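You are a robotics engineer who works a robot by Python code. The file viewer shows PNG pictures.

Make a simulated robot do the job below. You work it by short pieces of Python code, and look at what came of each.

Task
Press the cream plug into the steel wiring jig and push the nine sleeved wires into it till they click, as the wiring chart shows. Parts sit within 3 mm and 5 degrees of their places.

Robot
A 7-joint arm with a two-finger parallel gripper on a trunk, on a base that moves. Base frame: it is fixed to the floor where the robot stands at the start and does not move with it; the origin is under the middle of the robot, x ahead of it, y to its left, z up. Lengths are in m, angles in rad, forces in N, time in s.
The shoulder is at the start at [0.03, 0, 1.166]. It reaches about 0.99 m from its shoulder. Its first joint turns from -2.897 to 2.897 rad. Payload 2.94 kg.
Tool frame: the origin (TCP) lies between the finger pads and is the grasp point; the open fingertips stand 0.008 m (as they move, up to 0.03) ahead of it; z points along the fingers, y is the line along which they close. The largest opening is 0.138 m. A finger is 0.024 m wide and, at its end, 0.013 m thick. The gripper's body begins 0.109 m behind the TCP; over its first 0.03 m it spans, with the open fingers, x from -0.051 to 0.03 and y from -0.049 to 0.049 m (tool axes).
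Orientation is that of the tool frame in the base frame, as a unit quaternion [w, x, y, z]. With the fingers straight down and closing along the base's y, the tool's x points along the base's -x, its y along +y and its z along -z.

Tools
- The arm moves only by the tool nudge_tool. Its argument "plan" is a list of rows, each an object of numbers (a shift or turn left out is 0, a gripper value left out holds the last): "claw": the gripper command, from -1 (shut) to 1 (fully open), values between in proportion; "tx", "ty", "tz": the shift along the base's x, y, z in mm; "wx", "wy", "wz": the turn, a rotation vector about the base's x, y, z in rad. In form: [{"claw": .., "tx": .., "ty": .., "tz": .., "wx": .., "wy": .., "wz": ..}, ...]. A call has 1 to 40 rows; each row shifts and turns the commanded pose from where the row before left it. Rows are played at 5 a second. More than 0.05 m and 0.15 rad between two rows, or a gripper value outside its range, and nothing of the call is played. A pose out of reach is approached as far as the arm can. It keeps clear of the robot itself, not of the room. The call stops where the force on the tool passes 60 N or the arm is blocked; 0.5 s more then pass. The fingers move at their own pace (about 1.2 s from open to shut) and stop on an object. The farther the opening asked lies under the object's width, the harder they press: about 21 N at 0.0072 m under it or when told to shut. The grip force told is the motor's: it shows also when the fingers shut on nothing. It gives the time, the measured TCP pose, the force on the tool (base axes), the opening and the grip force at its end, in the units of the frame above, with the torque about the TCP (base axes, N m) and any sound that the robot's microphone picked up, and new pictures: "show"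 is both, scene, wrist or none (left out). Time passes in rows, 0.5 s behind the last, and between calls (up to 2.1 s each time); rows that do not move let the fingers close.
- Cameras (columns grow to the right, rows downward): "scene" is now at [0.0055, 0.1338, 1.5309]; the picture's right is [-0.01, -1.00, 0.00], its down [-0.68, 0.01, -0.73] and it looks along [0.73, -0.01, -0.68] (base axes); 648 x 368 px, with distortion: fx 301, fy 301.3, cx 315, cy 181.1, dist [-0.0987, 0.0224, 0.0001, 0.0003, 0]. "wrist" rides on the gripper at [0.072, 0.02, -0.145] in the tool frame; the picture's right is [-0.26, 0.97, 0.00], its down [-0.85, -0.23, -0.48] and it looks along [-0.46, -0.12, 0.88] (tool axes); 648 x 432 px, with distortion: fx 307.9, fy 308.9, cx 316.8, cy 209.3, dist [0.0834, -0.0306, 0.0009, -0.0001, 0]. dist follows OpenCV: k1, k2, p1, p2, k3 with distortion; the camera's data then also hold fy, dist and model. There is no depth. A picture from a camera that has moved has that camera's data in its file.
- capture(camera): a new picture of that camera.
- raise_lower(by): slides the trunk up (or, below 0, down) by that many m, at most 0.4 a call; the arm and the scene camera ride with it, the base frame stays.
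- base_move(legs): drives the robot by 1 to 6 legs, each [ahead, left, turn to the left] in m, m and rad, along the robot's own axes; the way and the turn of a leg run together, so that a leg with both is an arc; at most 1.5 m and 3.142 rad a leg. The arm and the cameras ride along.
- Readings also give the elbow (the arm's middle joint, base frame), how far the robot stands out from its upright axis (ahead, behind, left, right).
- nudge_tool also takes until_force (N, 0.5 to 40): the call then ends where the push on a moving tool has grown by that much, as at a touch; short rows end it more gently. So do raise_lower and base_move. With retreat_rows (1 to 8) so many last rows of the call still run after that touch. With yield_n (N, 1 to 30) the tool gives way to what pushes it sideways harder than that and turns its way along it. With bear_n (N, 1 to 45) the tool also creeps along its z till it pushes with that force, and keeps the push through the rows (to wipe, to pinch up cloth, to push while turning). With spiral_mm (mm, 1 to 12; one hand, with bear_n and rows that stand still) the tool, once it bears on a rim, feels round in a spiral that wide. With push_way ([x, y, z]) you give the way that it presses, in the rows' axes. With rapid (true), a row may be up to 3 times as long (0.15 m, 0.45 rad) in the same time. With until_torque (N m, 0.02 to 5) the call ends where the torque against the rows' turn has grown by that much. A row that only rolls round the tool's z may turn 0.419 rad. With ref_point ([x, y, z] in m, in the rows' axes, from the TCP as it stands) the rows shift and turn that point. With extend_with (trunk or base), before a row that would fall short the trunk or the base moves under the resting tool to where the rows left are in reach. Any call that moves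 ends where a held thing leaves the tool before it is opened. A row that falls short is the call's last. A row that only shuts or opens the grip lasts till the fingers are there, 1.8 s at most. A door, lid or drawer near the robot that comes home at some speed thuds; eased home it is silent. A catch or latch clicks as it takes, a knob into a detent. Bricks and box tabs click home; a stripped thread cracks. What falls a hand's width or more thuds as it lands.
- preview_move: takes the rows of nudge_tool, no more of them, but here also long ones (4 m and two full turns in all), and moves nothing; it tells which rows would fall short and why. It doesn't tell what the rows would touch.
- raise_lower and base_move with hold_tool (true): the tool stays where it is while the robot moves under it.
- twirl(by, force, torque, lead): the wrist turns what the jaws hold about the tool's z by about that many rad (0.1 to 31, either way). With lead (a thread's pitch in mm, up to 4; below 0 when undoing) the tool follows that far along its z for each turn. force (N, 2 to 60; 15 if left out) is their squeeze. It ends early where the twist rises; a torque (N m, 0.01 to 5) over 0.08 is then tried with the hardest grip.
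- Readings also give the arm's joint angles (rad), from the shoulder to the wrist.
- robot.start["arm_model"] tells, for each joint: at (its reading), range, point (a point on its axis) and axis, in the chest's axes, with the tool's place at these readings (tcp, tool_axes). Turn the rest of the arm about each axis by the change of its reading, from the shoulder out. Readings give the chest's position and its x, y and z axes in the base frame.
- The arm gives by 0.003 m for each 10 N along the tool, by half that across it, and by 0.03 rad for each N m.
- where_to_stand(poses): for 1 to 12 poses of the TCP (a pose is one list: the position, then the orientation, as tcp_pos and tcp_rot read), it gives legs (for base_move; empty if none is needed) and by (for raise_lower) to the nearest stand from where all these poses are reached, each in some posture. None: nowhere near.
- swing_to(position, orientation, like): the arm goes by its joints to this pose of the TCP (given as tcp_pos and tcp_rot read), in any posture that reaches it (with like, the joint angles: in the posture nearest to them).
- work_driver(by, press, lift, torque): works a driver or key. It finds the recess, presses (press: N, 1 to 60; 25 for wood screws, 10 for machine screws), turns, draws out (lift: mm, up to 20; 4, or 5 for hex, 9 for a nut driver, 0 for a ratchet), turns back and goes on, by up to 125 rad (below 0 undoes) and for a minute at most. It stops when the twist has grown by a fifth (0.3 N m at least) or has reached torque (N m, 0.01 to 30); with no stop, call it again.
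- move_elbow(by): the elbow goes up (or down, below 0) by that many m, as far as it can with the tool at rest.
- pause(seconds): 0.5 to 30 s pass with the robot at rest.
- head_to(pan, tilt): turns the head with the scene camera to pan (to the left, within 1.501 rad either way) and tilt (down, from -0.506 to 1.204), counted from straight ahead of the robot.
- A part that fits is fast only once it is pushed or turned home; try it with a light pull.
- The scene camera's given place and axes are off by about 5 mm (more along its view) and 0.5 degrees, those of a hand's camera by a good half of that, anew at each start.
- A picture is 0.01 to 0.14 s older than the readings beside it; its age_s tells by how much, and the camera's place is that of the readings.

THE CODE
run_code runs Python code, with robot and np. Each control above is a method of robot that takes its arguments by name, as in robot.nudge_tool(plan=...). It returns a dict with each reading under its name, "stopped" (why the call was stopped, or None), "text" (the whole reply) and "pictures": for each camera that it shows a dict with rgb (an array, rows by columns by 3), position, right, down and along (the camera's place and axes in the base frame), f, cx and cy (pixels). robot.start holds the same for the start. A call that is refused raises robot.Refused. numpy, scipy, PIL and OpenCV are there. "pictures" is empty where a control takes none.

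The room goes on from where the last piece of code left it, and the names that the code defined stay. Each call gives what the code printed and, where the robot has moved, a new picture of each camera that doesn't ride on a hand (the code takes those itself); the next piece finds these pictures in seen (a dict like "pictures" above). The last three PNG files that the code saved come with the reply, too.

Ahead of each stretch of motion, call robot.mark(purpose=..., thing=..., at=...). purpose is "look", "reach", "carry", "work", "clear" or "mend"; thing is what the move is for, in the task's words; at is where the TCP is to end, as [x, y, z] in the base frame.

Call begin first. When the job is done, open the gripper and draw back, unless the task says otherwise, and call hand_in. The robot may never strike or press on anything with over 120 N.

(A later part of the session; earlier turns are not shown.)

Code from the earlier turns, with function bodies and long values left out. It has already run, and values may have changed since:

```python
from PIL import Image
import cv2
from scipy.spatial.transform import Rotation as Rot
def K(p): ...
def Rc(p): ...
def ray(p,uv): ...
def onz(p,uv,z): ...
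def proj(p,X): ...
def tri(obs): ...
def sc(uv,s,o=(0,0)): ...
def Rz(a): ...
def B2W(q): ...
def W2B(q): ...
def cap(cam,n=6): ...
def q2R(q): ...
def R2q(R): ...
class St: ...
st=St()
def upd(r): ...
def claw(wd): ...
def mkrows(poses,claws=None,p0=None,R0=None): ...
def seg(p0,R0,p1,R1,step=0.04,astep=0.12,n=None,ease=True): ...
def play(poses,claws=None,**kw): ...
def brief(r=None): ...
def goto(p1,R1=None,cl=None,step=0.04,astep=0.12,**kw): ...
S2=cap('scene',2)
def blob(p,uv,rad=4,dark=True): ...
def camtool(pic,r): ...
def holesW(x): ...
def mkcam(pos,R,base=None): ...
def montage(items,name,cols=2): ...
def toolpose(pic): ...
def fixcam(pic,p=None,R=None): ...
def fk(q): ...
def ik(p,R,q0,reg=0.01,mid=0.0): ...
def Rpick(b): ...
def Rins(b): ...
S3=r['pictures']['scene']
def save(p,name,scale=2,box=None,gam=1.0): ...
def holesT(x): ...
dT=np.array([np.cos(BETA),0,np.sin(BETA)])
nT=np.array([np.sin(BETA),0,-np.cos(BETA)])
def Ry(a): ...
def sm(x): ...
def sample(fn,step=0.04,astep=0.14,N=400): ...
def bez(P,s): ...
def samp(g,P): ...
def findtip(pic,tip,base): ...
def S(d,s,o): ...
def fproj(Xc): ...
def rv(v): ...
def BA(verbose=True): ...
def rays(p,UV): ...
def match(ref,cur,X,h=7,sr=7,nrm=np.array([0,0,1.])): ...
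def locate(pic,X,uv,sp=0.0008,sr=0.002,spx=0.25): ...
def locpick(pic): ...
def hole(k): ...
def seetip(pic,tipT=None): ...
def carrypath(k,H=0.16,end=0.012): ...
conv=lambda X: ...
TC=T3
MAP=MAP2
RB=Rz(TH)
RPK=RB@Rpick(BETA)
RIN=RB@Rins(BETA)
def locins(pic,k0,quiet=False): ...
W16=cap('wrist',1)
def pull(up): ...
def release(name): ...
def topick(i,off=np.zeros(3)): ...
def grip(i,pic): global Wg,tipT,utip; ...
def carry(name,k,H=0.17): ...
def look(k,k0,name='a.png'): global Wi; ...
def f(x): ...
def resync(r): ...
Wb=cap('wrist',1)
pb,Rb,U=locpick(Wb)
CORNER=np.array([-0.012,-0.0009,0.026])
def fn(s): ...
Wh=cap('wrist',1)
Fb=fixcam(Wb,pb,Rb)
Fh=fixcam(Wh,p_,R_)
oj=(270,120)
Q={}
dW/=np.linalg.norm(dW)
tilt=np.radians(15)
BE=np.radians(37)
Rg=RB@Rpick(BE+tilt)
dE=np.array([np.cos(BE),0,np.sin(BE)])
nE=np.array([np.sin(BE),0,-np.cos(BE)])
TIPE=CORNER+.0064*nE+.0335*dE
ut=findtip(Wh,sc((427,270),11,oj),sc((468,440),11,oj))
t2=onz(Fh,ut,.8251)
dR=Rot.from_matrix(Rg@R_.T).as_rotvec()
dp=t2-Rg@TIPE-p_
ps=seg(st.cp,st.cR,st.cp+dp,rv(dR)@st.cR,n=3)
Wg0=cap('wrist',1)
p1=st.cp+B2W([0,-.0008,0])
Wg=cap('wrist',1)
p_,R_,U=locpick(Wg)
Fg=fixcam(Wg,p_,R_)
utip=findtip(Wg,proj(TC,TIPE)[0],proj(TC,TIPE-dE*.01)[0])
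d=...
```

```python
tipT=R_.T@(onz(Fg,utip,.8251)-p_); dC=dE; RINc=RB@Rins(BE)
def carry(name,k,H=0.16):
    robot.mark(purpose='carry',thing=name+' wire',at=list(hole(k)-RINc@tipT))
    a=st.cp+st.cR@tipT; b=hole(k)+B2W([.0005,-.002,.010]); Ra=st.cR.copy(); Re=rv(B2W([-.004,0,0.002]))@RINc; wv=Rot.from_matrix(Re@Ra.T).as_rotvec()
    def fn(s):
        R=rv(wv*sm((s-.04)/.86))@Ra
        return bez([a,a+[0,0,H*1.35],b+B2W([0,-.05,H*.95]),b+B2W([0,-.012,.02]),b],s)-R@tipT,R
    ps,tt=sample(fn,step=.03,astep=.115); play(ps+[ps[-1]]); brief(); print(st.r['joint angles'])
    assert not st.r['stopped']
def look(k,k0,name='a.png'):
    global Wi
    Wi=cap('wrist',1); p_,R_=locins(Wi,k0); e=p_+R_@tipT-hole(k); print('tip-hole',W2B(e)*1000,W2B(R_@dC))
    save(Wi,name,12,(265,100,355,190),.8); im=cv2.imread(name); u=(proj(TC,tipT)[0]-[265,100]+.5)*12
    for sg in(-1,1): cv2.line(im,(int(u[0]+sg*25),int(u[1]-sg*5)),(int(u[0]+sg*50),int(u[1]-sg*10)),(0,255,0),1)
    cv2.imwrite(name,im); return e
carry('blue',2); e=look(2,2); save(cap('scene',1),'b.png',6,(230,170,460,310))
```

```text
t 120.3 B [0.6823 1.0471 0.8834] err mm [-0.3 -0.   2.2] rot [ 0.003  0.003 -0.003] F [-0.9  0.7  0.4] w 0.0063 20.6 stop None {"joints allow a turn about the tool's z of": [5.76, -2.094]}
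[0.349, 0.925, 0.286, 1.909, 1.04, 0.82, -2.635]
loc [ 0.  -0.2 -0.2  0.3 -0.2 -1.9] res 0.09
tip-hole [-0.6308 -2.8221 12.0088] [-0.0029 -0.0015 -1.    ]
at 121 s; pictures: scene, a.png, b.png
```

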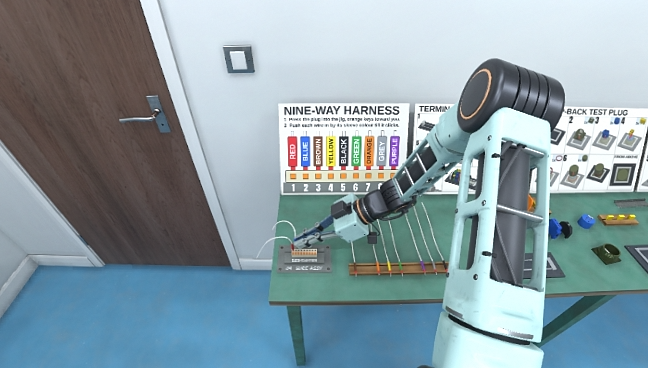

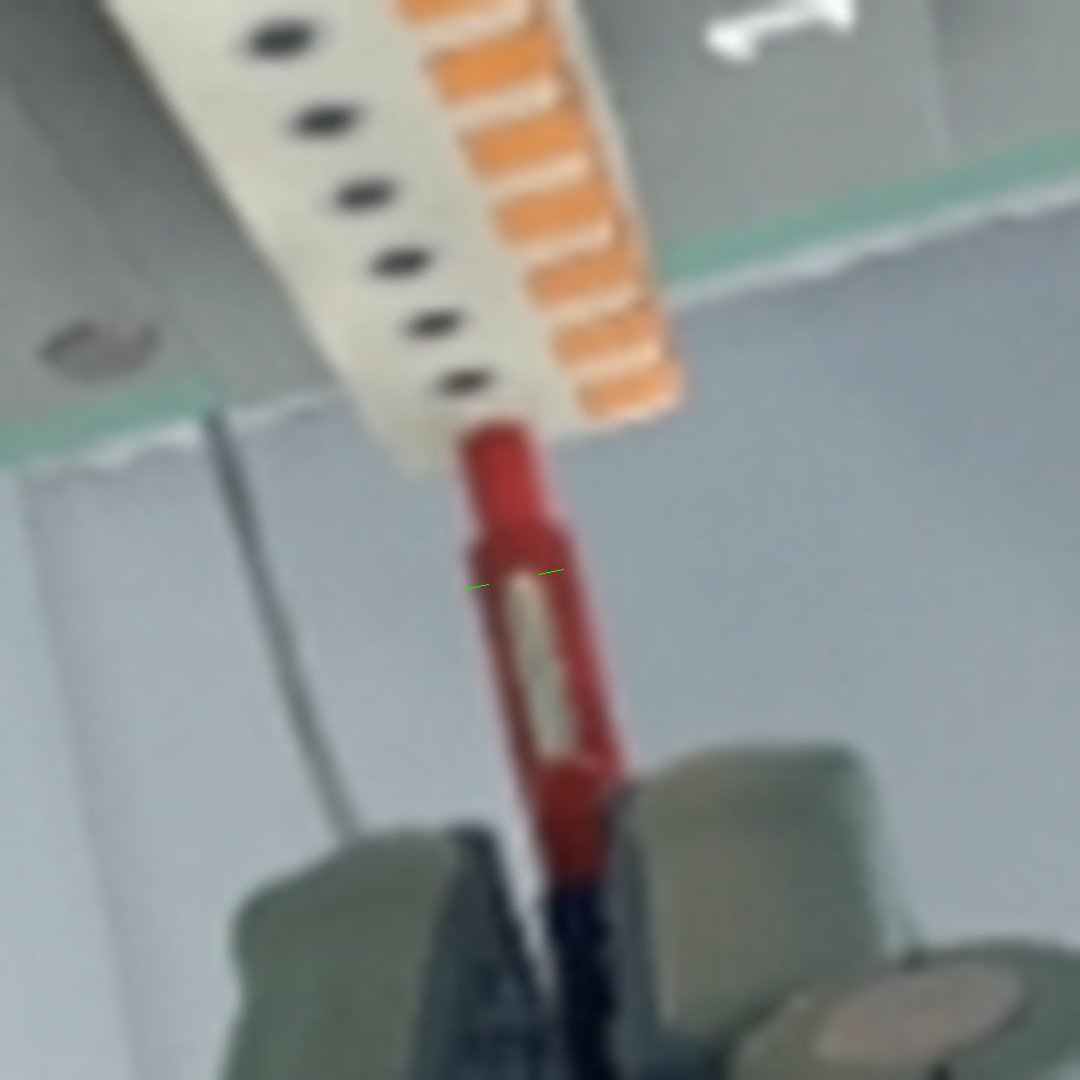

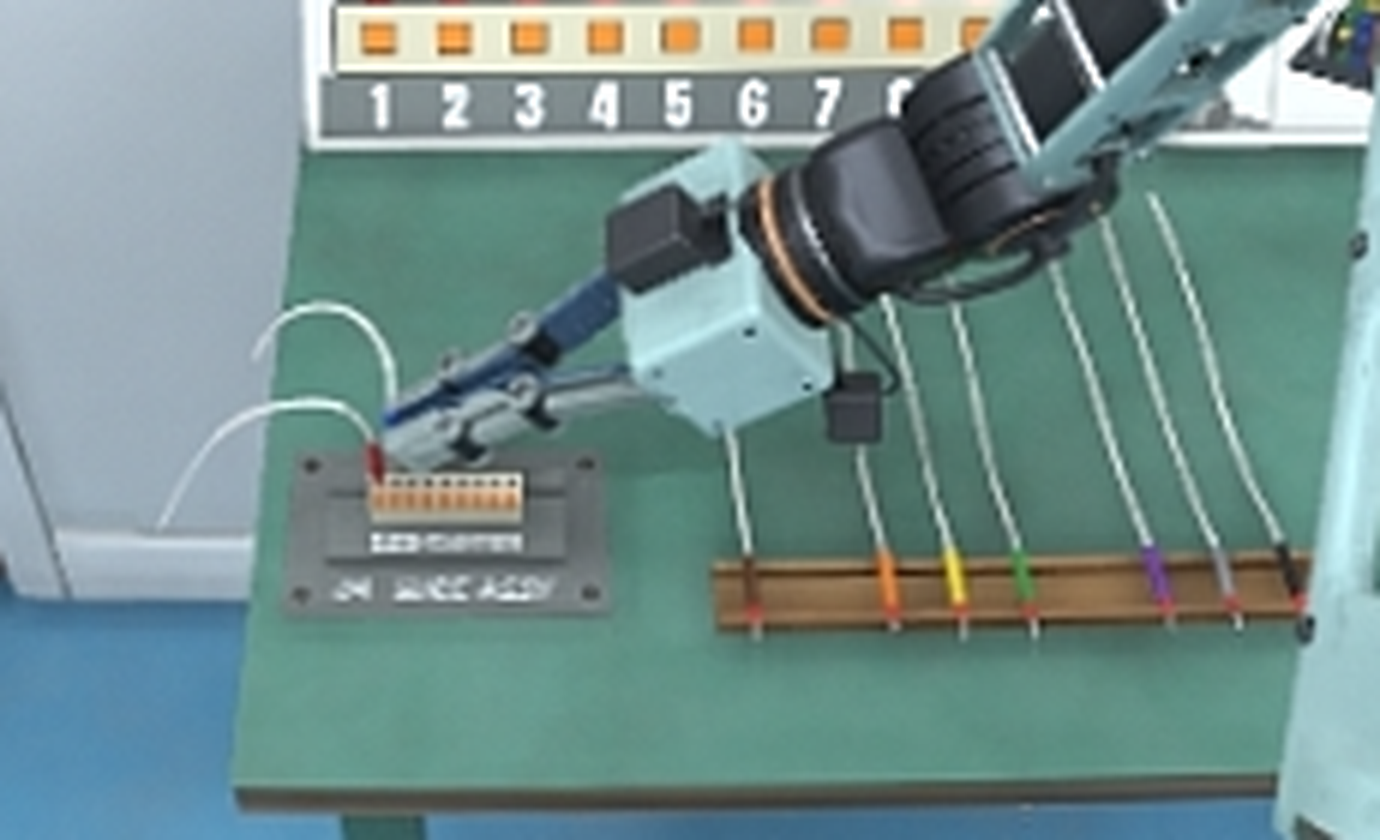

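```python
def retip(pic):
    global tipT
    q=dict(pic); g=pic['rgbf'][...,1]; q['rgbf']=np.stack([g,g,g],-1)
    a=proj(TC,tipT)[0]; b=proj(TC,tipT-dC*.01)[0]; d=(a-b); Ln=np.linalg.norm(d); d/=Ln; n=np.array([-d[1],d[0]]); c=a.copy()
    for it in range(4):
        t=np.arange(-2.6,2.61,.2); s=np.linspace(-.8*Ln,-.3*Ln,8); v=samp(g,c+s[:,None,None]*d+t[None,:,None]*n).mean(0); wv=np.clip(v-(v.min()+.4*np.ptp(v)),0,None); c=c+n*(wv@t)/wv.sum()
    sh=(c-a)@n; print('side shift px',round(sh,2))
    if abs(sh)<1.5: tipT=tipT+np.array([0,sh*.00063,0])
def align(k,k0,h=.0025):
    p_,R_=locins(Wi,k0,True); e=p_+R_@tipT-hole(k)
    ps=seg(st.cp,st.cR,st.cp-e+[0,0,h],st.cR,n=2); play(ps+[ps[-1]]); brief()
retip(Wi); robot.mark(purpose='work',thing='blue wire',at=list(hole(2)-RINc@tipT-[0,0,.01]))
align(2,2); e=look(2,3)
```

```text
side shift px 0.58
t 122.0 B [0.6829 1.0511 0.8727] err mm [-0.6  1.2  1. ] rot [ 0.005  0.003 -0.005] F [ 1.3 -0.9 -0.7] w 0.0063 20.4 stop None {"joints allow a turn about the tool's z of": [5.76, -2.094]}
loc [-0.6 -0.5 -0.1  1.3 -0.6 -0.7] res 0.15
tip-hole [0.6631 0.9509 1.302 ] [-0.0031 -0.0012 -1.    ]
at 122 s; pictures: scene, a.png
```

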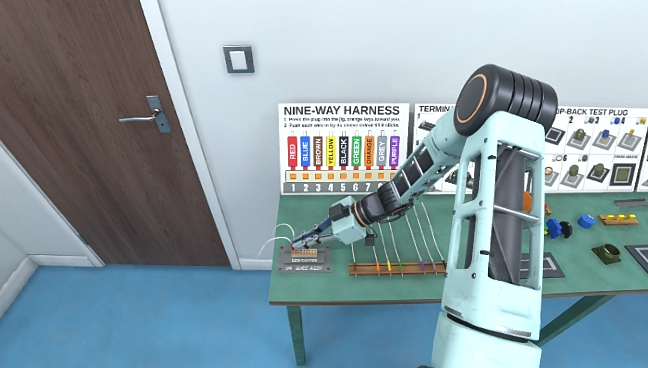

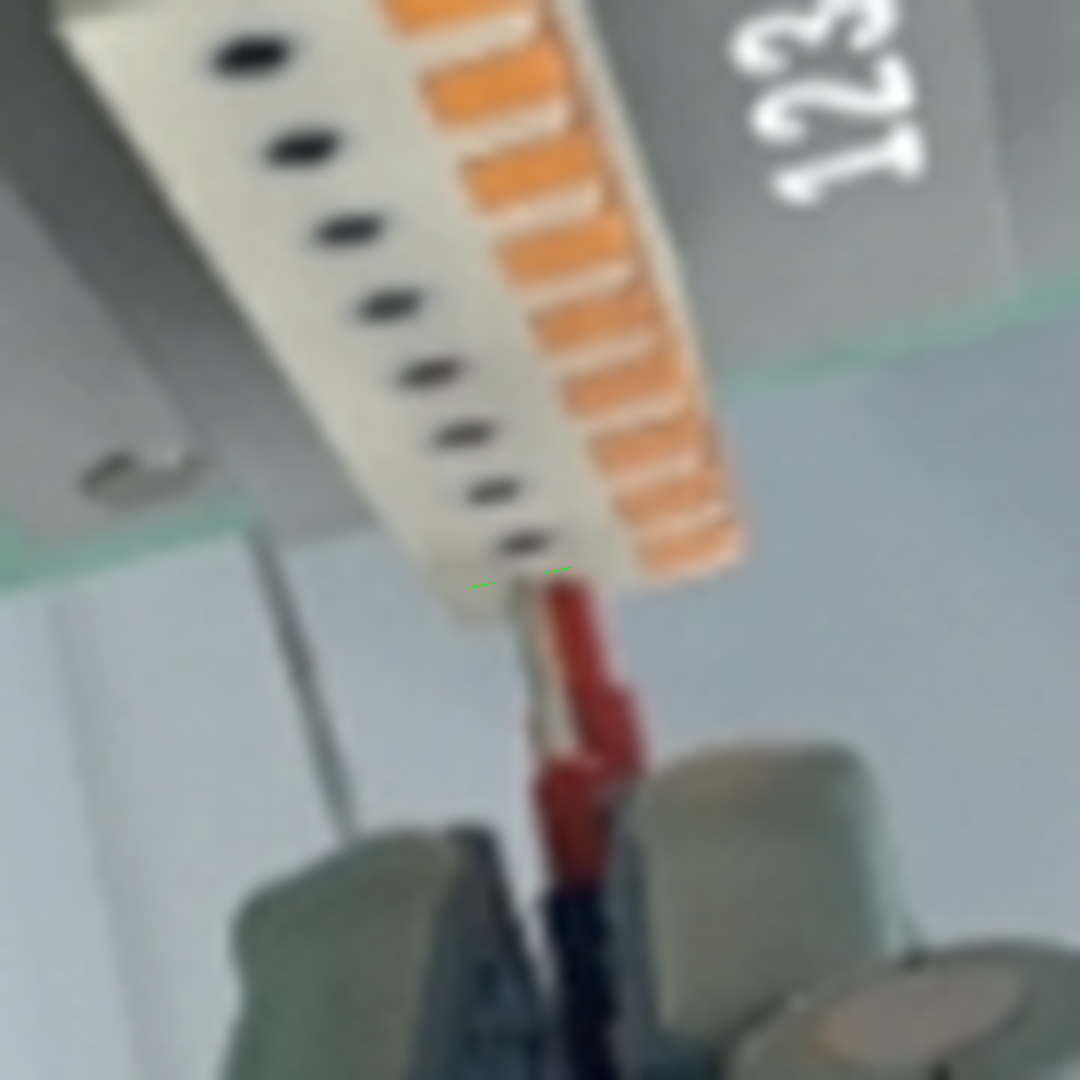

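```python
def feed(k,k0,e):
    p1=st.cp-np.r_[e[:2],max(0,e[2]-.0015)]; dz=min(e[2],.0015)+.0045
    play([(p1,st.cR),(p1-[0,0,dz/2],st.cR),(p1-[0,0,dz],st.cR)],until_force=4); brief()
    return look(k,k0)
e=feed(2,4,e)
```

```text
t 123.3 B [0.6839 1.0496 0.8718] err mm [0. 0. 0.] rot [0. 0. 0.] F [0.  0.4 0.7] w 0.0063 19.7 stop stopped in row 3: the force on the tool changed by as much as was asked; the commanded pose now lies on the row's line, as far along as the tool got {"joints allow a turn about the tool's z of": [5.76, -2.094], 'stopped in row 3': "the force on the tool changed by as much as was asked; the commanded pose now lies on the row's line, as far along as the tool got"}
loc [-0.6 -0.5 -0.   1.6 -0.7 -2.5] res 0.19
tip-hole [0.3902 0.2017 0.0147] [-0.0046  0.0005 -1.    ]
at 123 s; pictures: scene, a.png
```

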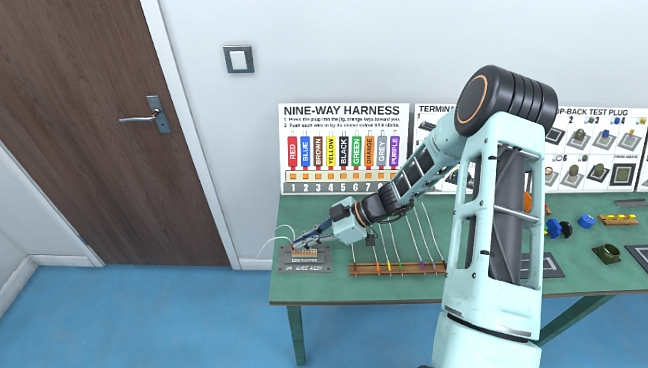

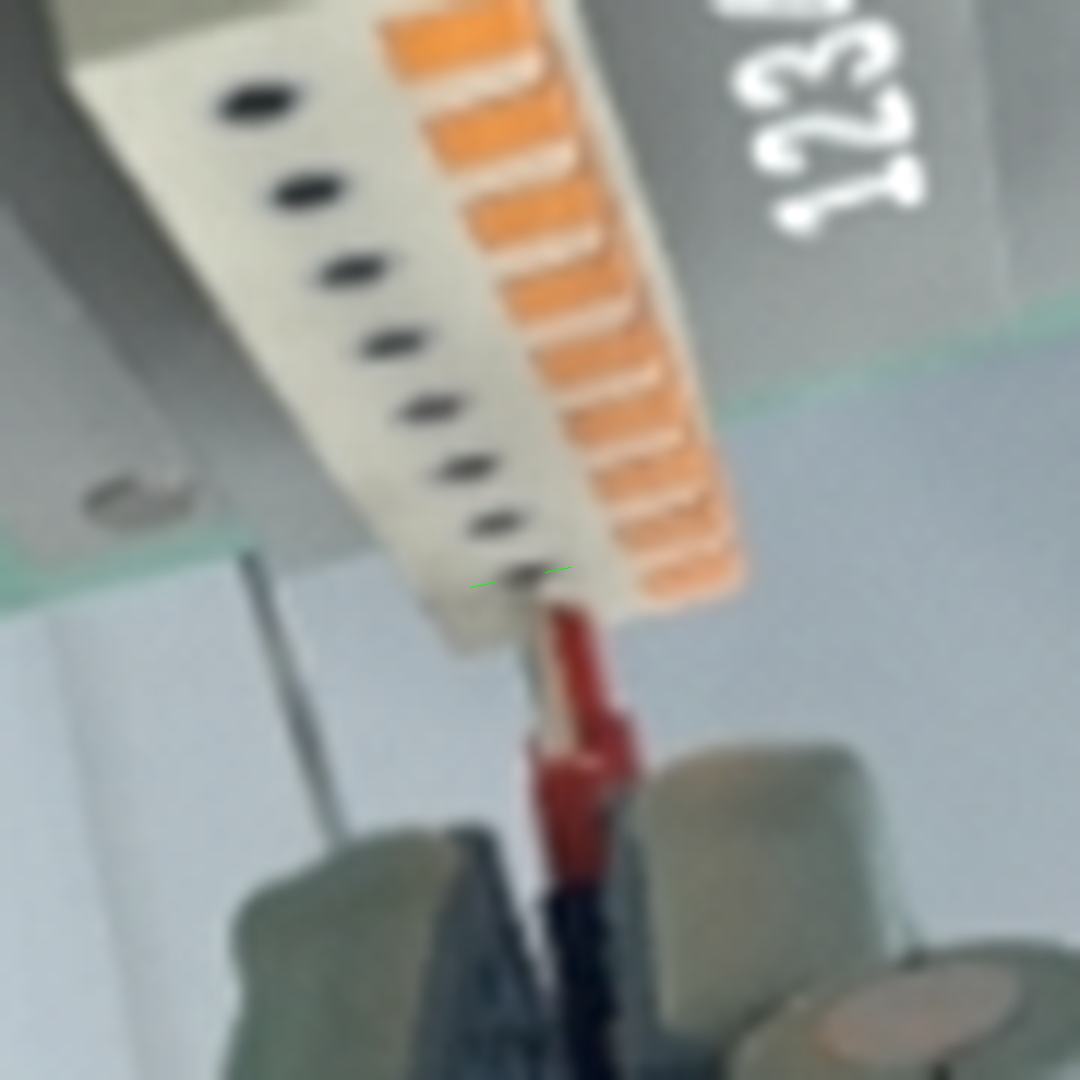

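```python
p1=st.cp+B2W([-.0005,-.0003,-.0025]); play([(p1,st.cR)]*4); brief(); print(W2B(st.r['mean force']),W2B(st.r['ft_torque']),W2B(st.R@tipT),W2B(st.R@CORNER)); e=look(2,4)
```

```text
t 124.1 B [0.6839 1.0495 0.8713] err mm [0.5 0.2 2. ] rot [ 0.005 -0.001  0.001] F [0.1 0.2 5.6] w 0.0063 20.2 stop None {'mean force': [-0.2, -0.49, 4.98], "joints allow a turn about the tool's z of": [5.76, -2.094]}
[ 0.0466 -0.5272  4.98  ] [ 0.121  -0.0164 -0.01  ] [ 0.0007  0.0225 -0.0392] [ 0.001   0.028  -0.0059]
loc [ 0.3 -1.  -1.   0.6 -0.5 -3. ] res 0.19
tip-hole [ 0.2919 -0.1973 -0.179 ] [-0.0018  0.004  -1.    ]
at 124 s; pictures: scene, a.png
```

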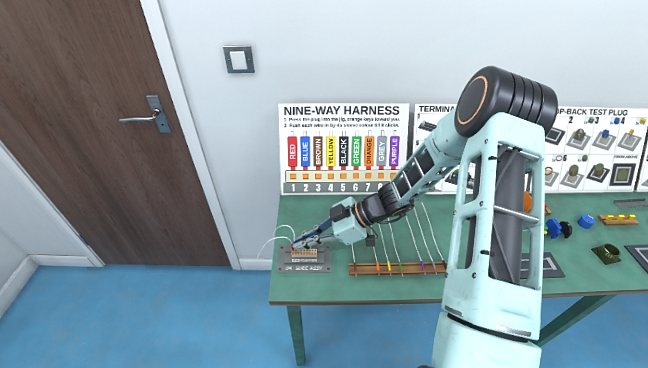

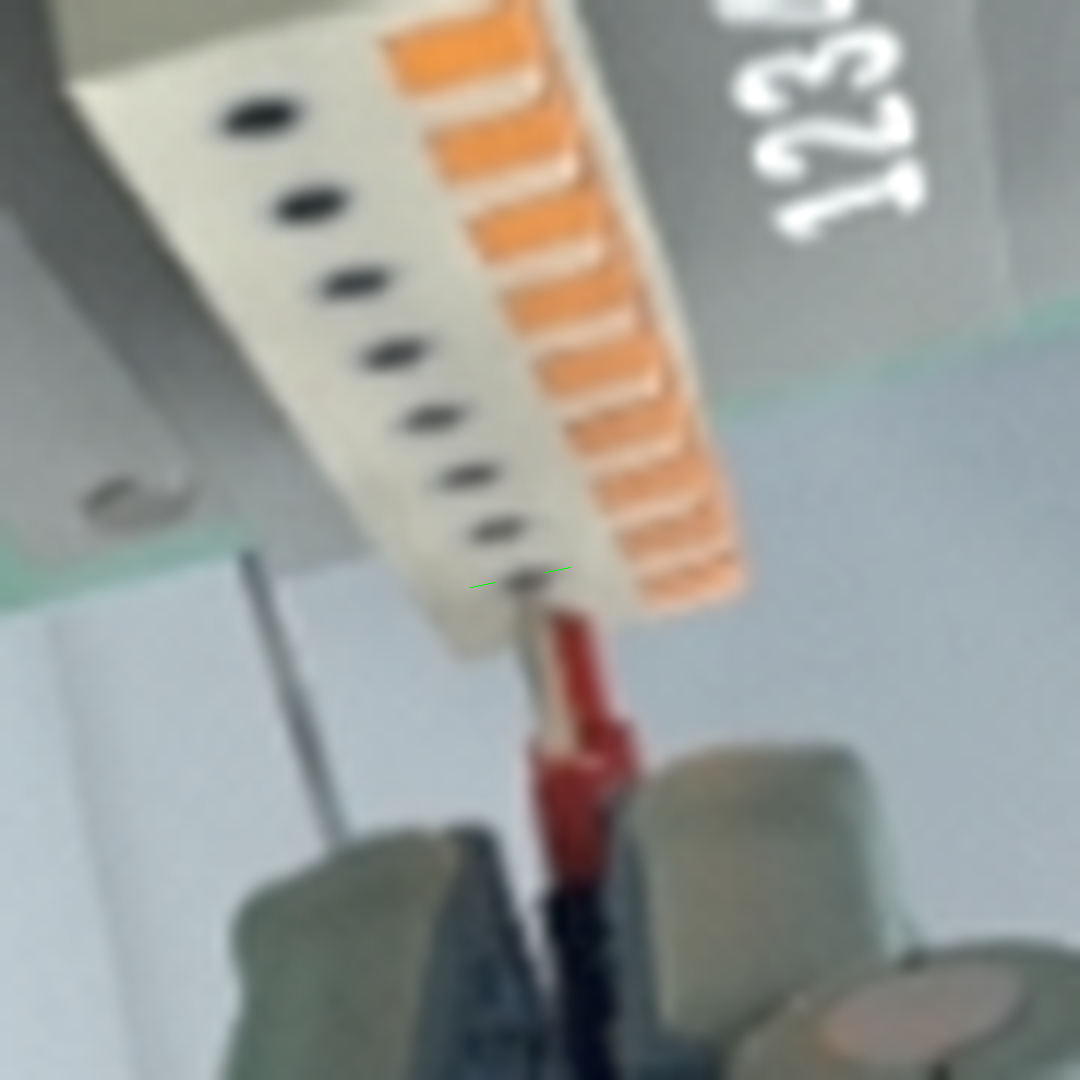

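```python
Wz=cap('wrist',4)
def zoom(pic,box,s,name,lo=40,hi=190):
    a=np.clip((pic['rgbf'][box[1]:box[3],box[0]:box[2]]-lo)/(hi-lo),0,1)*255
    Image.fromarray(np.clip(cv2.resize(a,None,fx=s,fy=s,interpolation=cv2.INTER_CUBIC),0,255).astype(np.uint8)).save(name)
zoom(Wz,(292,134,324,166),30,'a.png',20,190); zoom(W16,(295,142,327,174),30,'b.png',20,190); save(cap('scene',3),'c.png',22,(275,228,325,268))
print(np.round(Wz['rgbf'][141:156,301:314,1]).astype(int))
```

```text
[[157 152 153 155 158 160 160 161 162 166 168 167 165]
 [168 166 166 164 159 155 152 152 159 165 168 168 169]
 [170 168 162 144 116 104 100 118 144 155 164 167 170]
 [170 164 150 116  84  84  93 125 152 159 164 166 171]
 [166 162 153 137 129 134 141 153 160 163 163 164 170]
 [159 159 158 156 157 158 155 154 156 156 158 160 167]
 [154 156 158 158 157 150 134 112 108 115 134 151 164]
 [151 154 154 153 144 128  94  71  75 101 137 152 160]
 [142 145 147 145 138 126 107  89  98 120 144 152 158]
 [136 139 140 136 136 134 125 102 103 105 111 124 142]
 [135 134 136 136 136 134 123 103 100  87  63  65  87]
 [142 136 138 138 136 134 122 104 101  93  53  32  54]
 [153 141 136 135 134 133 126 103 102 105  60  29  42]
 [160 150 139 136 138 144 143 110 100 108  67  32  36]
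 [162 159 153 153 156 158 156 121  98 108  84  40  30]]
at 124 s; pictures: a.png, b.png, c.png
```

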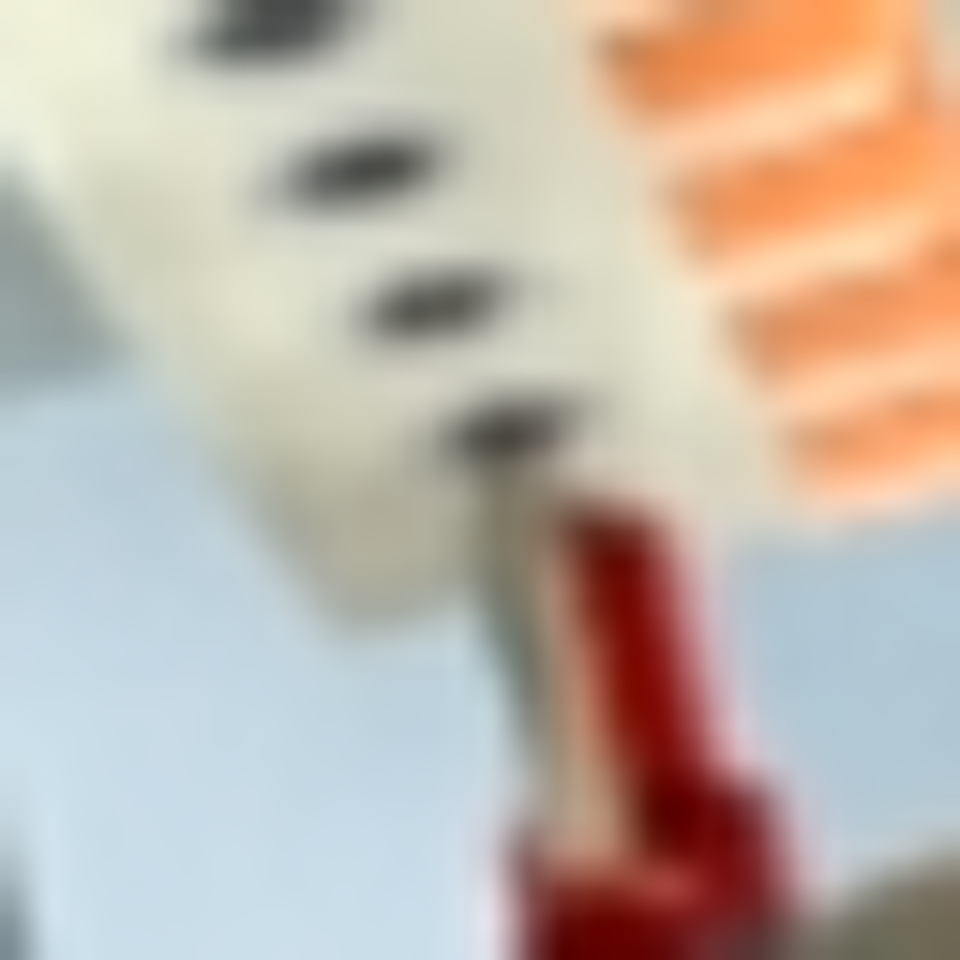

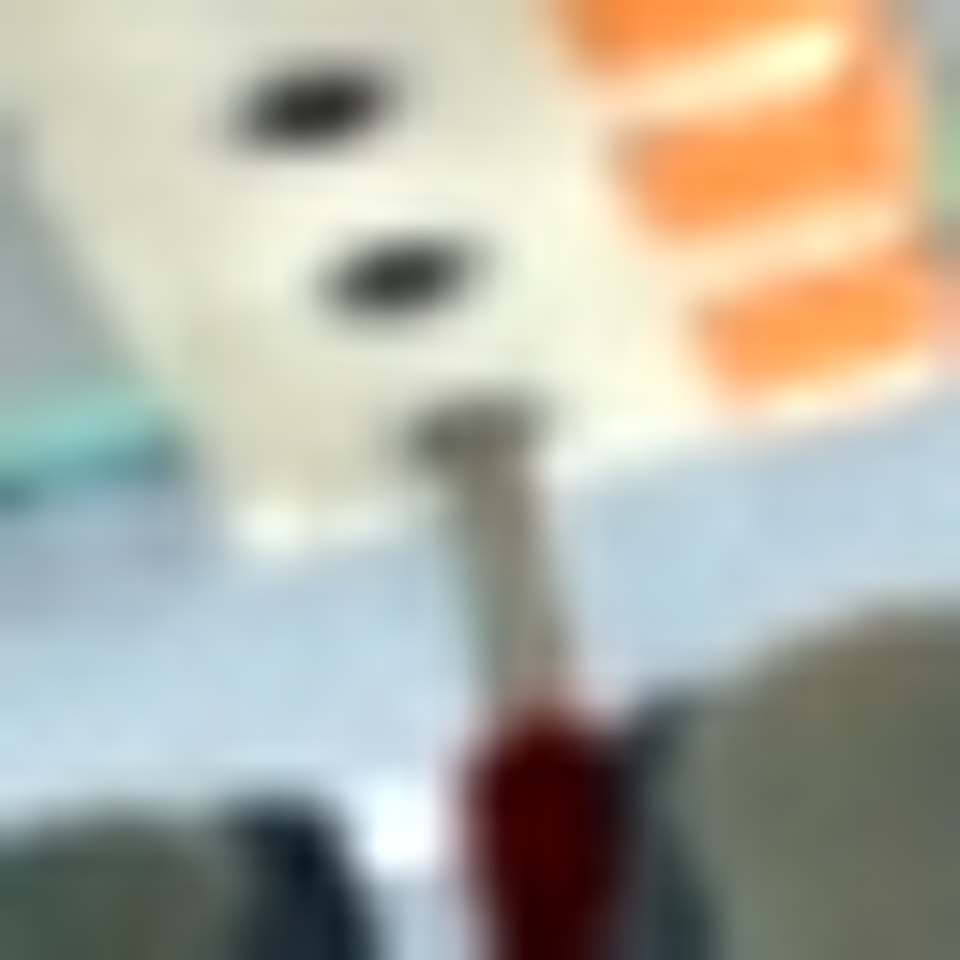

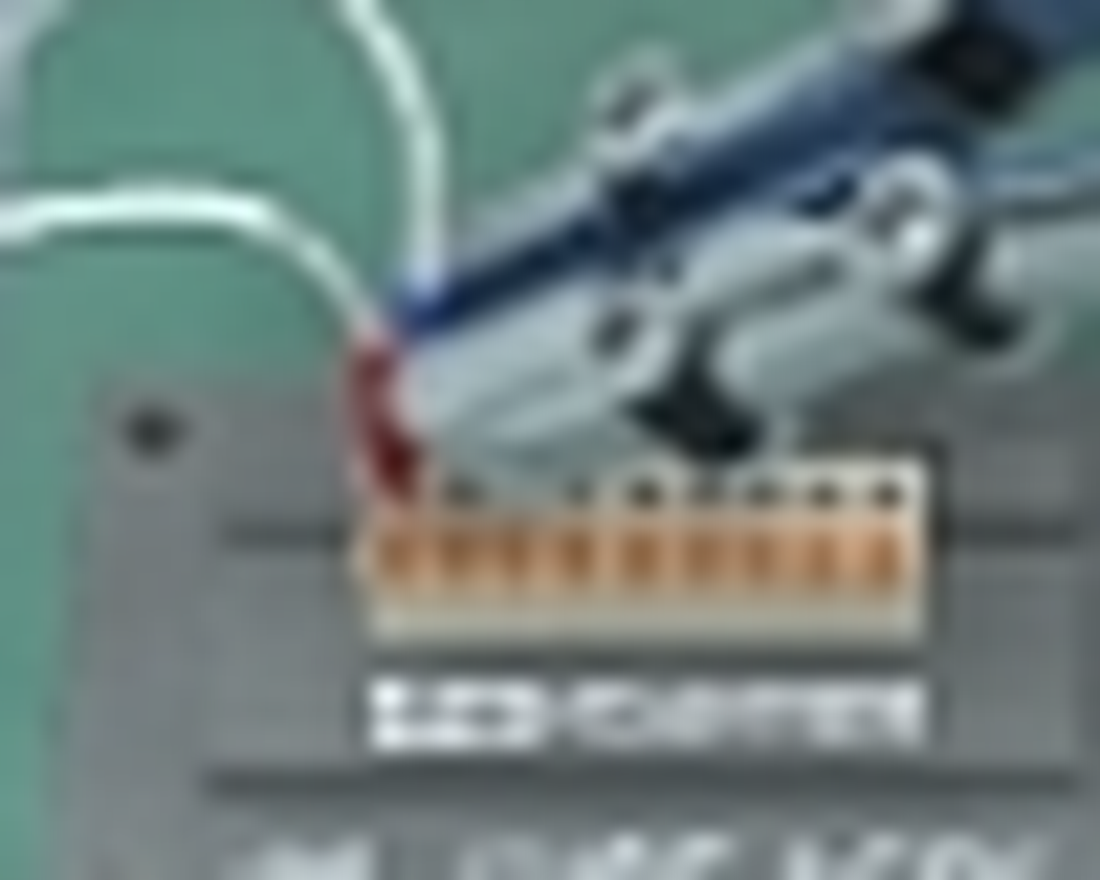

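```python
p1=st.cp+B2W([-.0001,-.0012,.003])
play([(p1,st.cR),(p1,st.cR),(p1-[0,0,.0025],st.cR),(p1-[0,0,.0045],st.cR)],until_force=5); brief(); e=look(2,4); zoom(Wi,(292,134,324,166),30,'b.png',20,190)
```

```text
t 125.3 B [0.6822 1.0488 0.8682] err mm [-1.1  0.7  0.4] rot [0.002 0.002 0.004] F [-0.9 -0.7  3.3] w 0.0063 20.7 stop None {"joints allow a turn about the tool's z of": [5.76, -2.094]}
loc [ 0.3 -0.7 -0.3  0.8 -0.5 -3.3] res 0.2
tip-hole [-0.135  -1.3203 -3.2427] [-0.004   0.0022 -1.    ]
at 126 s; pictures: scene, a.png, b.png
```

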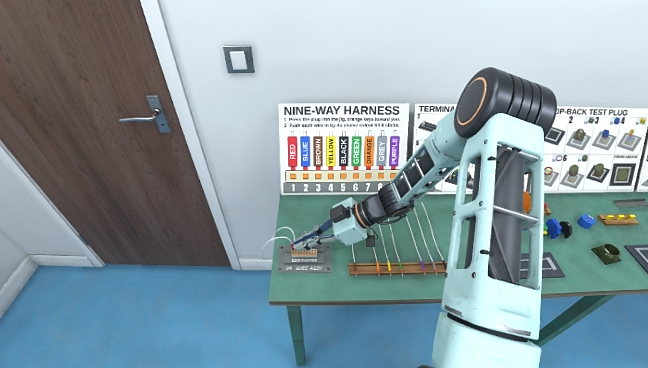

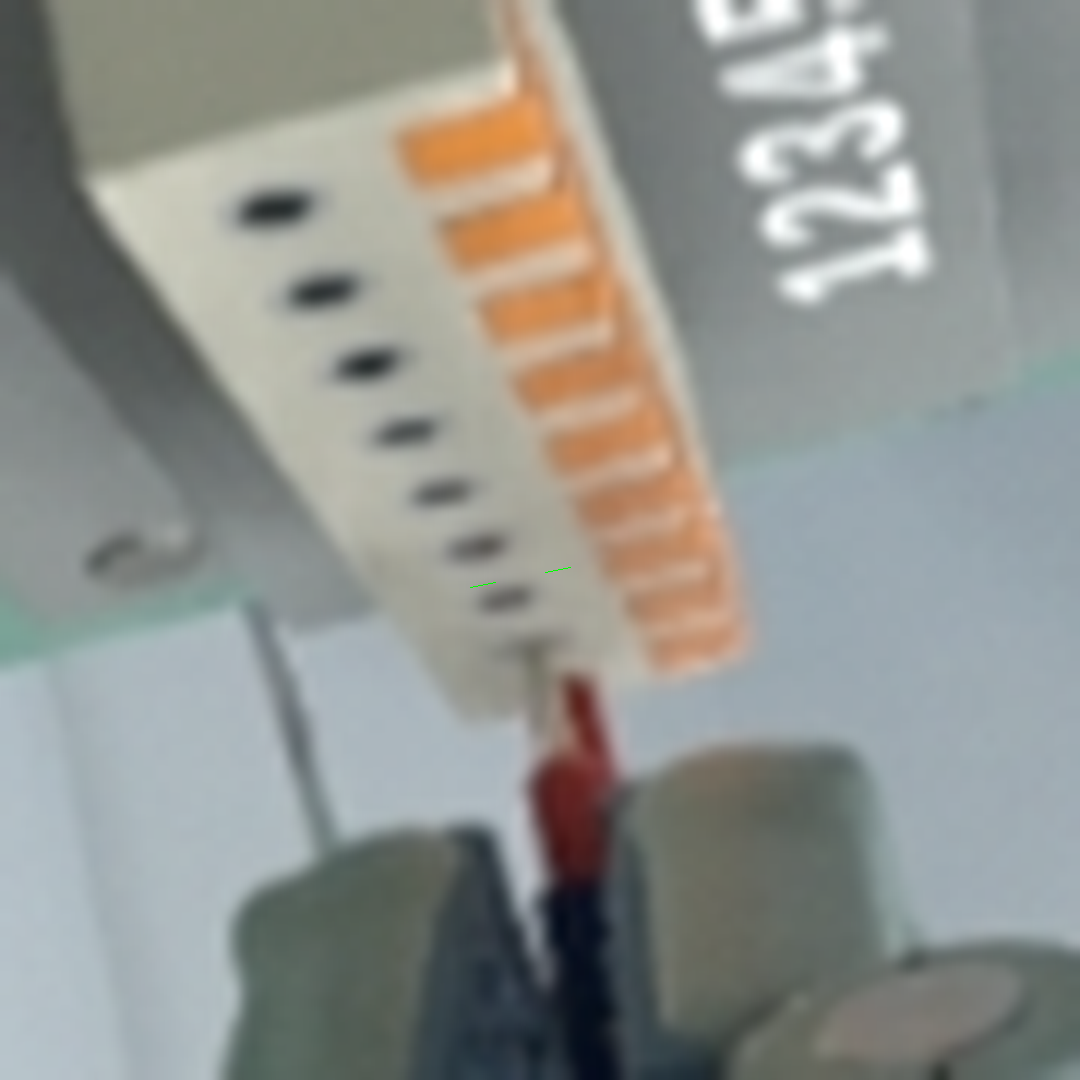

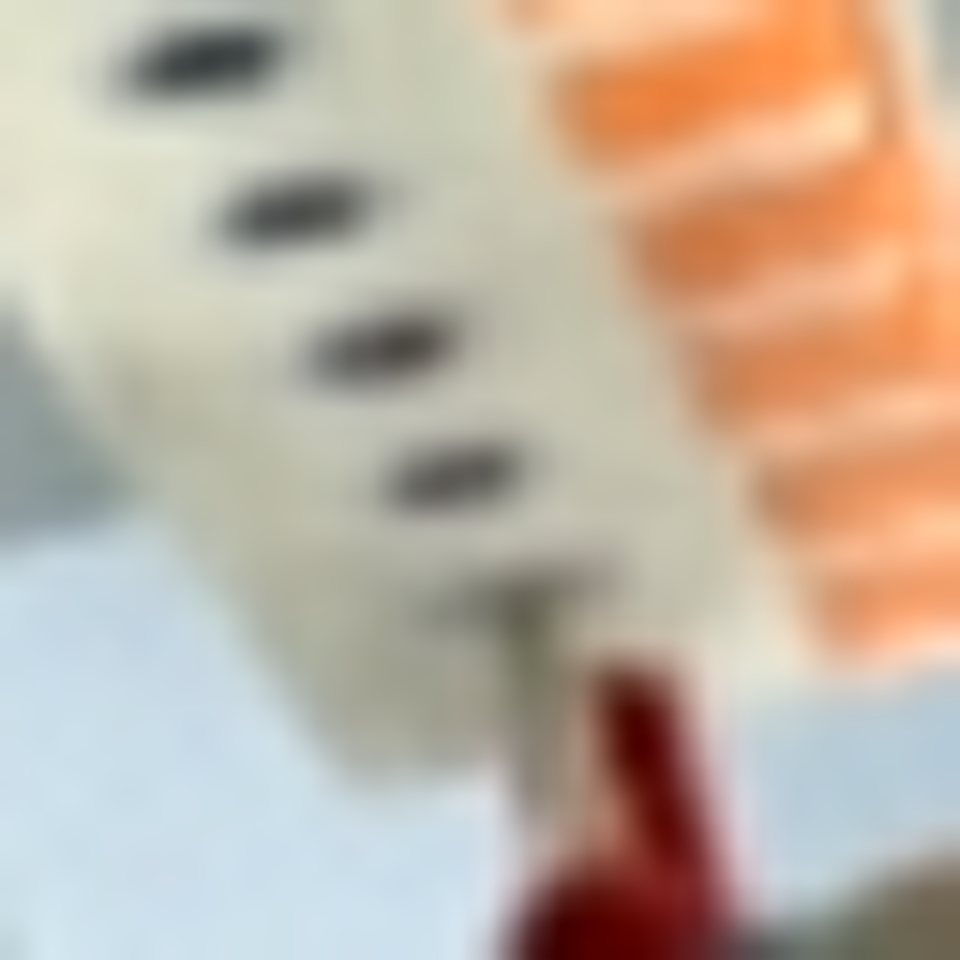

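```python
def push(k,k0,e):
    p1=st.cp.copy(); dz=(.0104+e[2])+.0022
    r=play([(p1+B2W([0,.0001*i,-dz/4*i]),st.cR) for i in range(1,5)],until_force=11); brief()
    e=look(k,k0); return r.get('heard'),e
hd,e=push(2,4,e)
if hd: print(pull(st.r['force'][2]*.00036+.0016))
```

```text
t 126.7 B [0.6824 1.0489 0.8604] err mm [-1.   0.4  2. ] rot [ 0.002 -0.004  0.006] F [ 0.5 -1.4  8. ] w 0.0063 20.5 stop None {"joints allow a turn about the tool's z of": [5.76, -1.92], 'heard': 'snap'}
loc [ 1.  -0.2 -0.1 -0.  -0.1 -5.7] res 1.92
tip-hole [ -0.1037  -0.3465 -10.638 ] [ 0.0022  0.0034 -1.    ]
t 127.4 B [0.6824 1.0493 0.8608] err mm [-0.9  0.8 -2.1] rot [-0.008 -0.003  0.004] F [ 0.8 -0.3 -3.4] w 0.0063 19.7 stop None {"joints allow a turn about the tool's z of": [5.76, -1.92]}
rose 0.39999999999995595
True
at 127 s; pictures: scene, a.png
```

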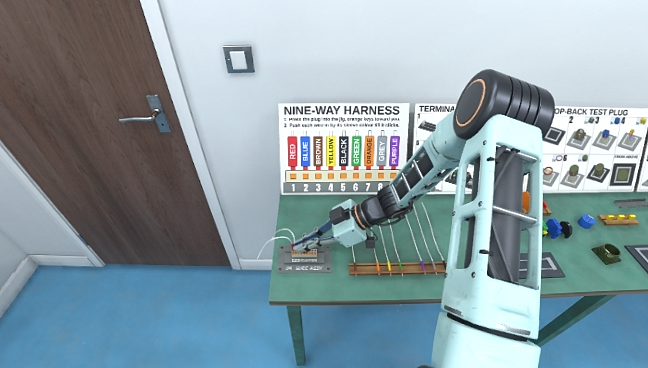

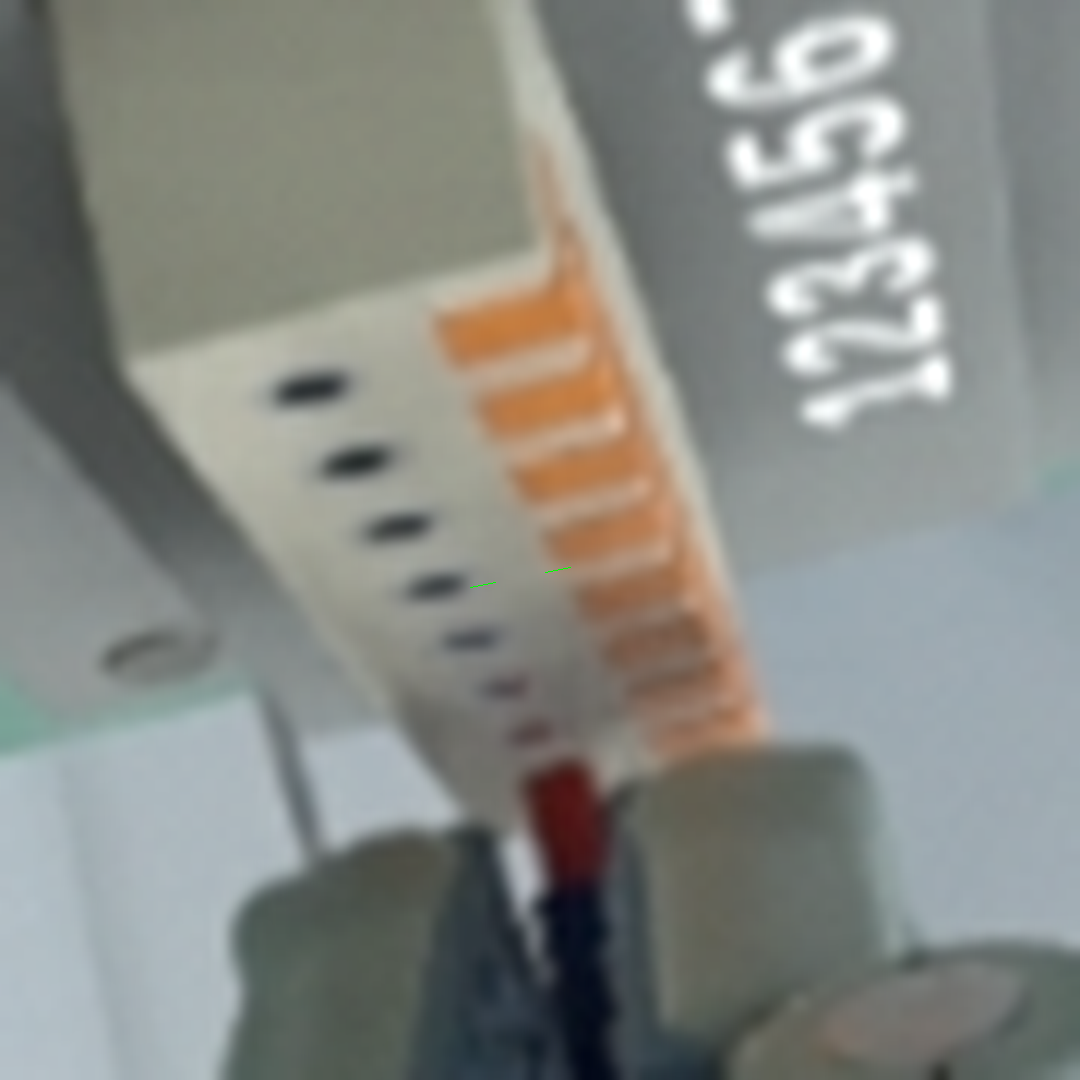

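```python
PP=0.0058; SC=0.032; TIP=CORNER+PP*nT+SC*dT; dC=dT; RINc=RIN
release('blue'); Wr=cap('wrist',1); save(Wr,'a.png',6,(220,40,400,220))
topick(0); Wh=cap('wrist',1); p_,R_,U=locpick(Wh); print(W2B(MAP['t0']-p_-R_@TIP)*1000,W2B(Rot.from_matrix(RPK@R_.T).as_rotvec())); save(Wh,'b.png',2)
```

```text
t 128.9 B [0.6812 1.0296 0.8729] err mm [-2.2 -1.3 -2. ] rot [-0.002 -0.005  0.002] F [-0.2  0.7  0.5] w 0.0178 0.1 stop None {"joints allow a turn about the tool's z of": [5.76, -1.92]}
t 133.2 B [0.6677 0.9094 0.8473] err mm [-0.  -1.5 -1.3] rot [0.007 0.006 0.005] F [0.8 0.1 0.8] w 0.0178 0.0 stop None {"joints allow a turn about the tool's z of": [3.491, -3.491]}
[-0.276, 1.286, -0.45, 1.1, 0.405, 1.649, -0.195]
loc 12 [ 0.2 -0.3  0.4  1.5 -2.4 -0.3] res [0.3 0.3 0.2 0.1 0.3 0.3 1.1 0.2 0.2 0.3 0.1 0.1]
[-13.4493   0.9314 -12.3581] [-0.0078 -0.0063 -0.0049]
at 133 s; pictures: scene, a.png, b.png
```

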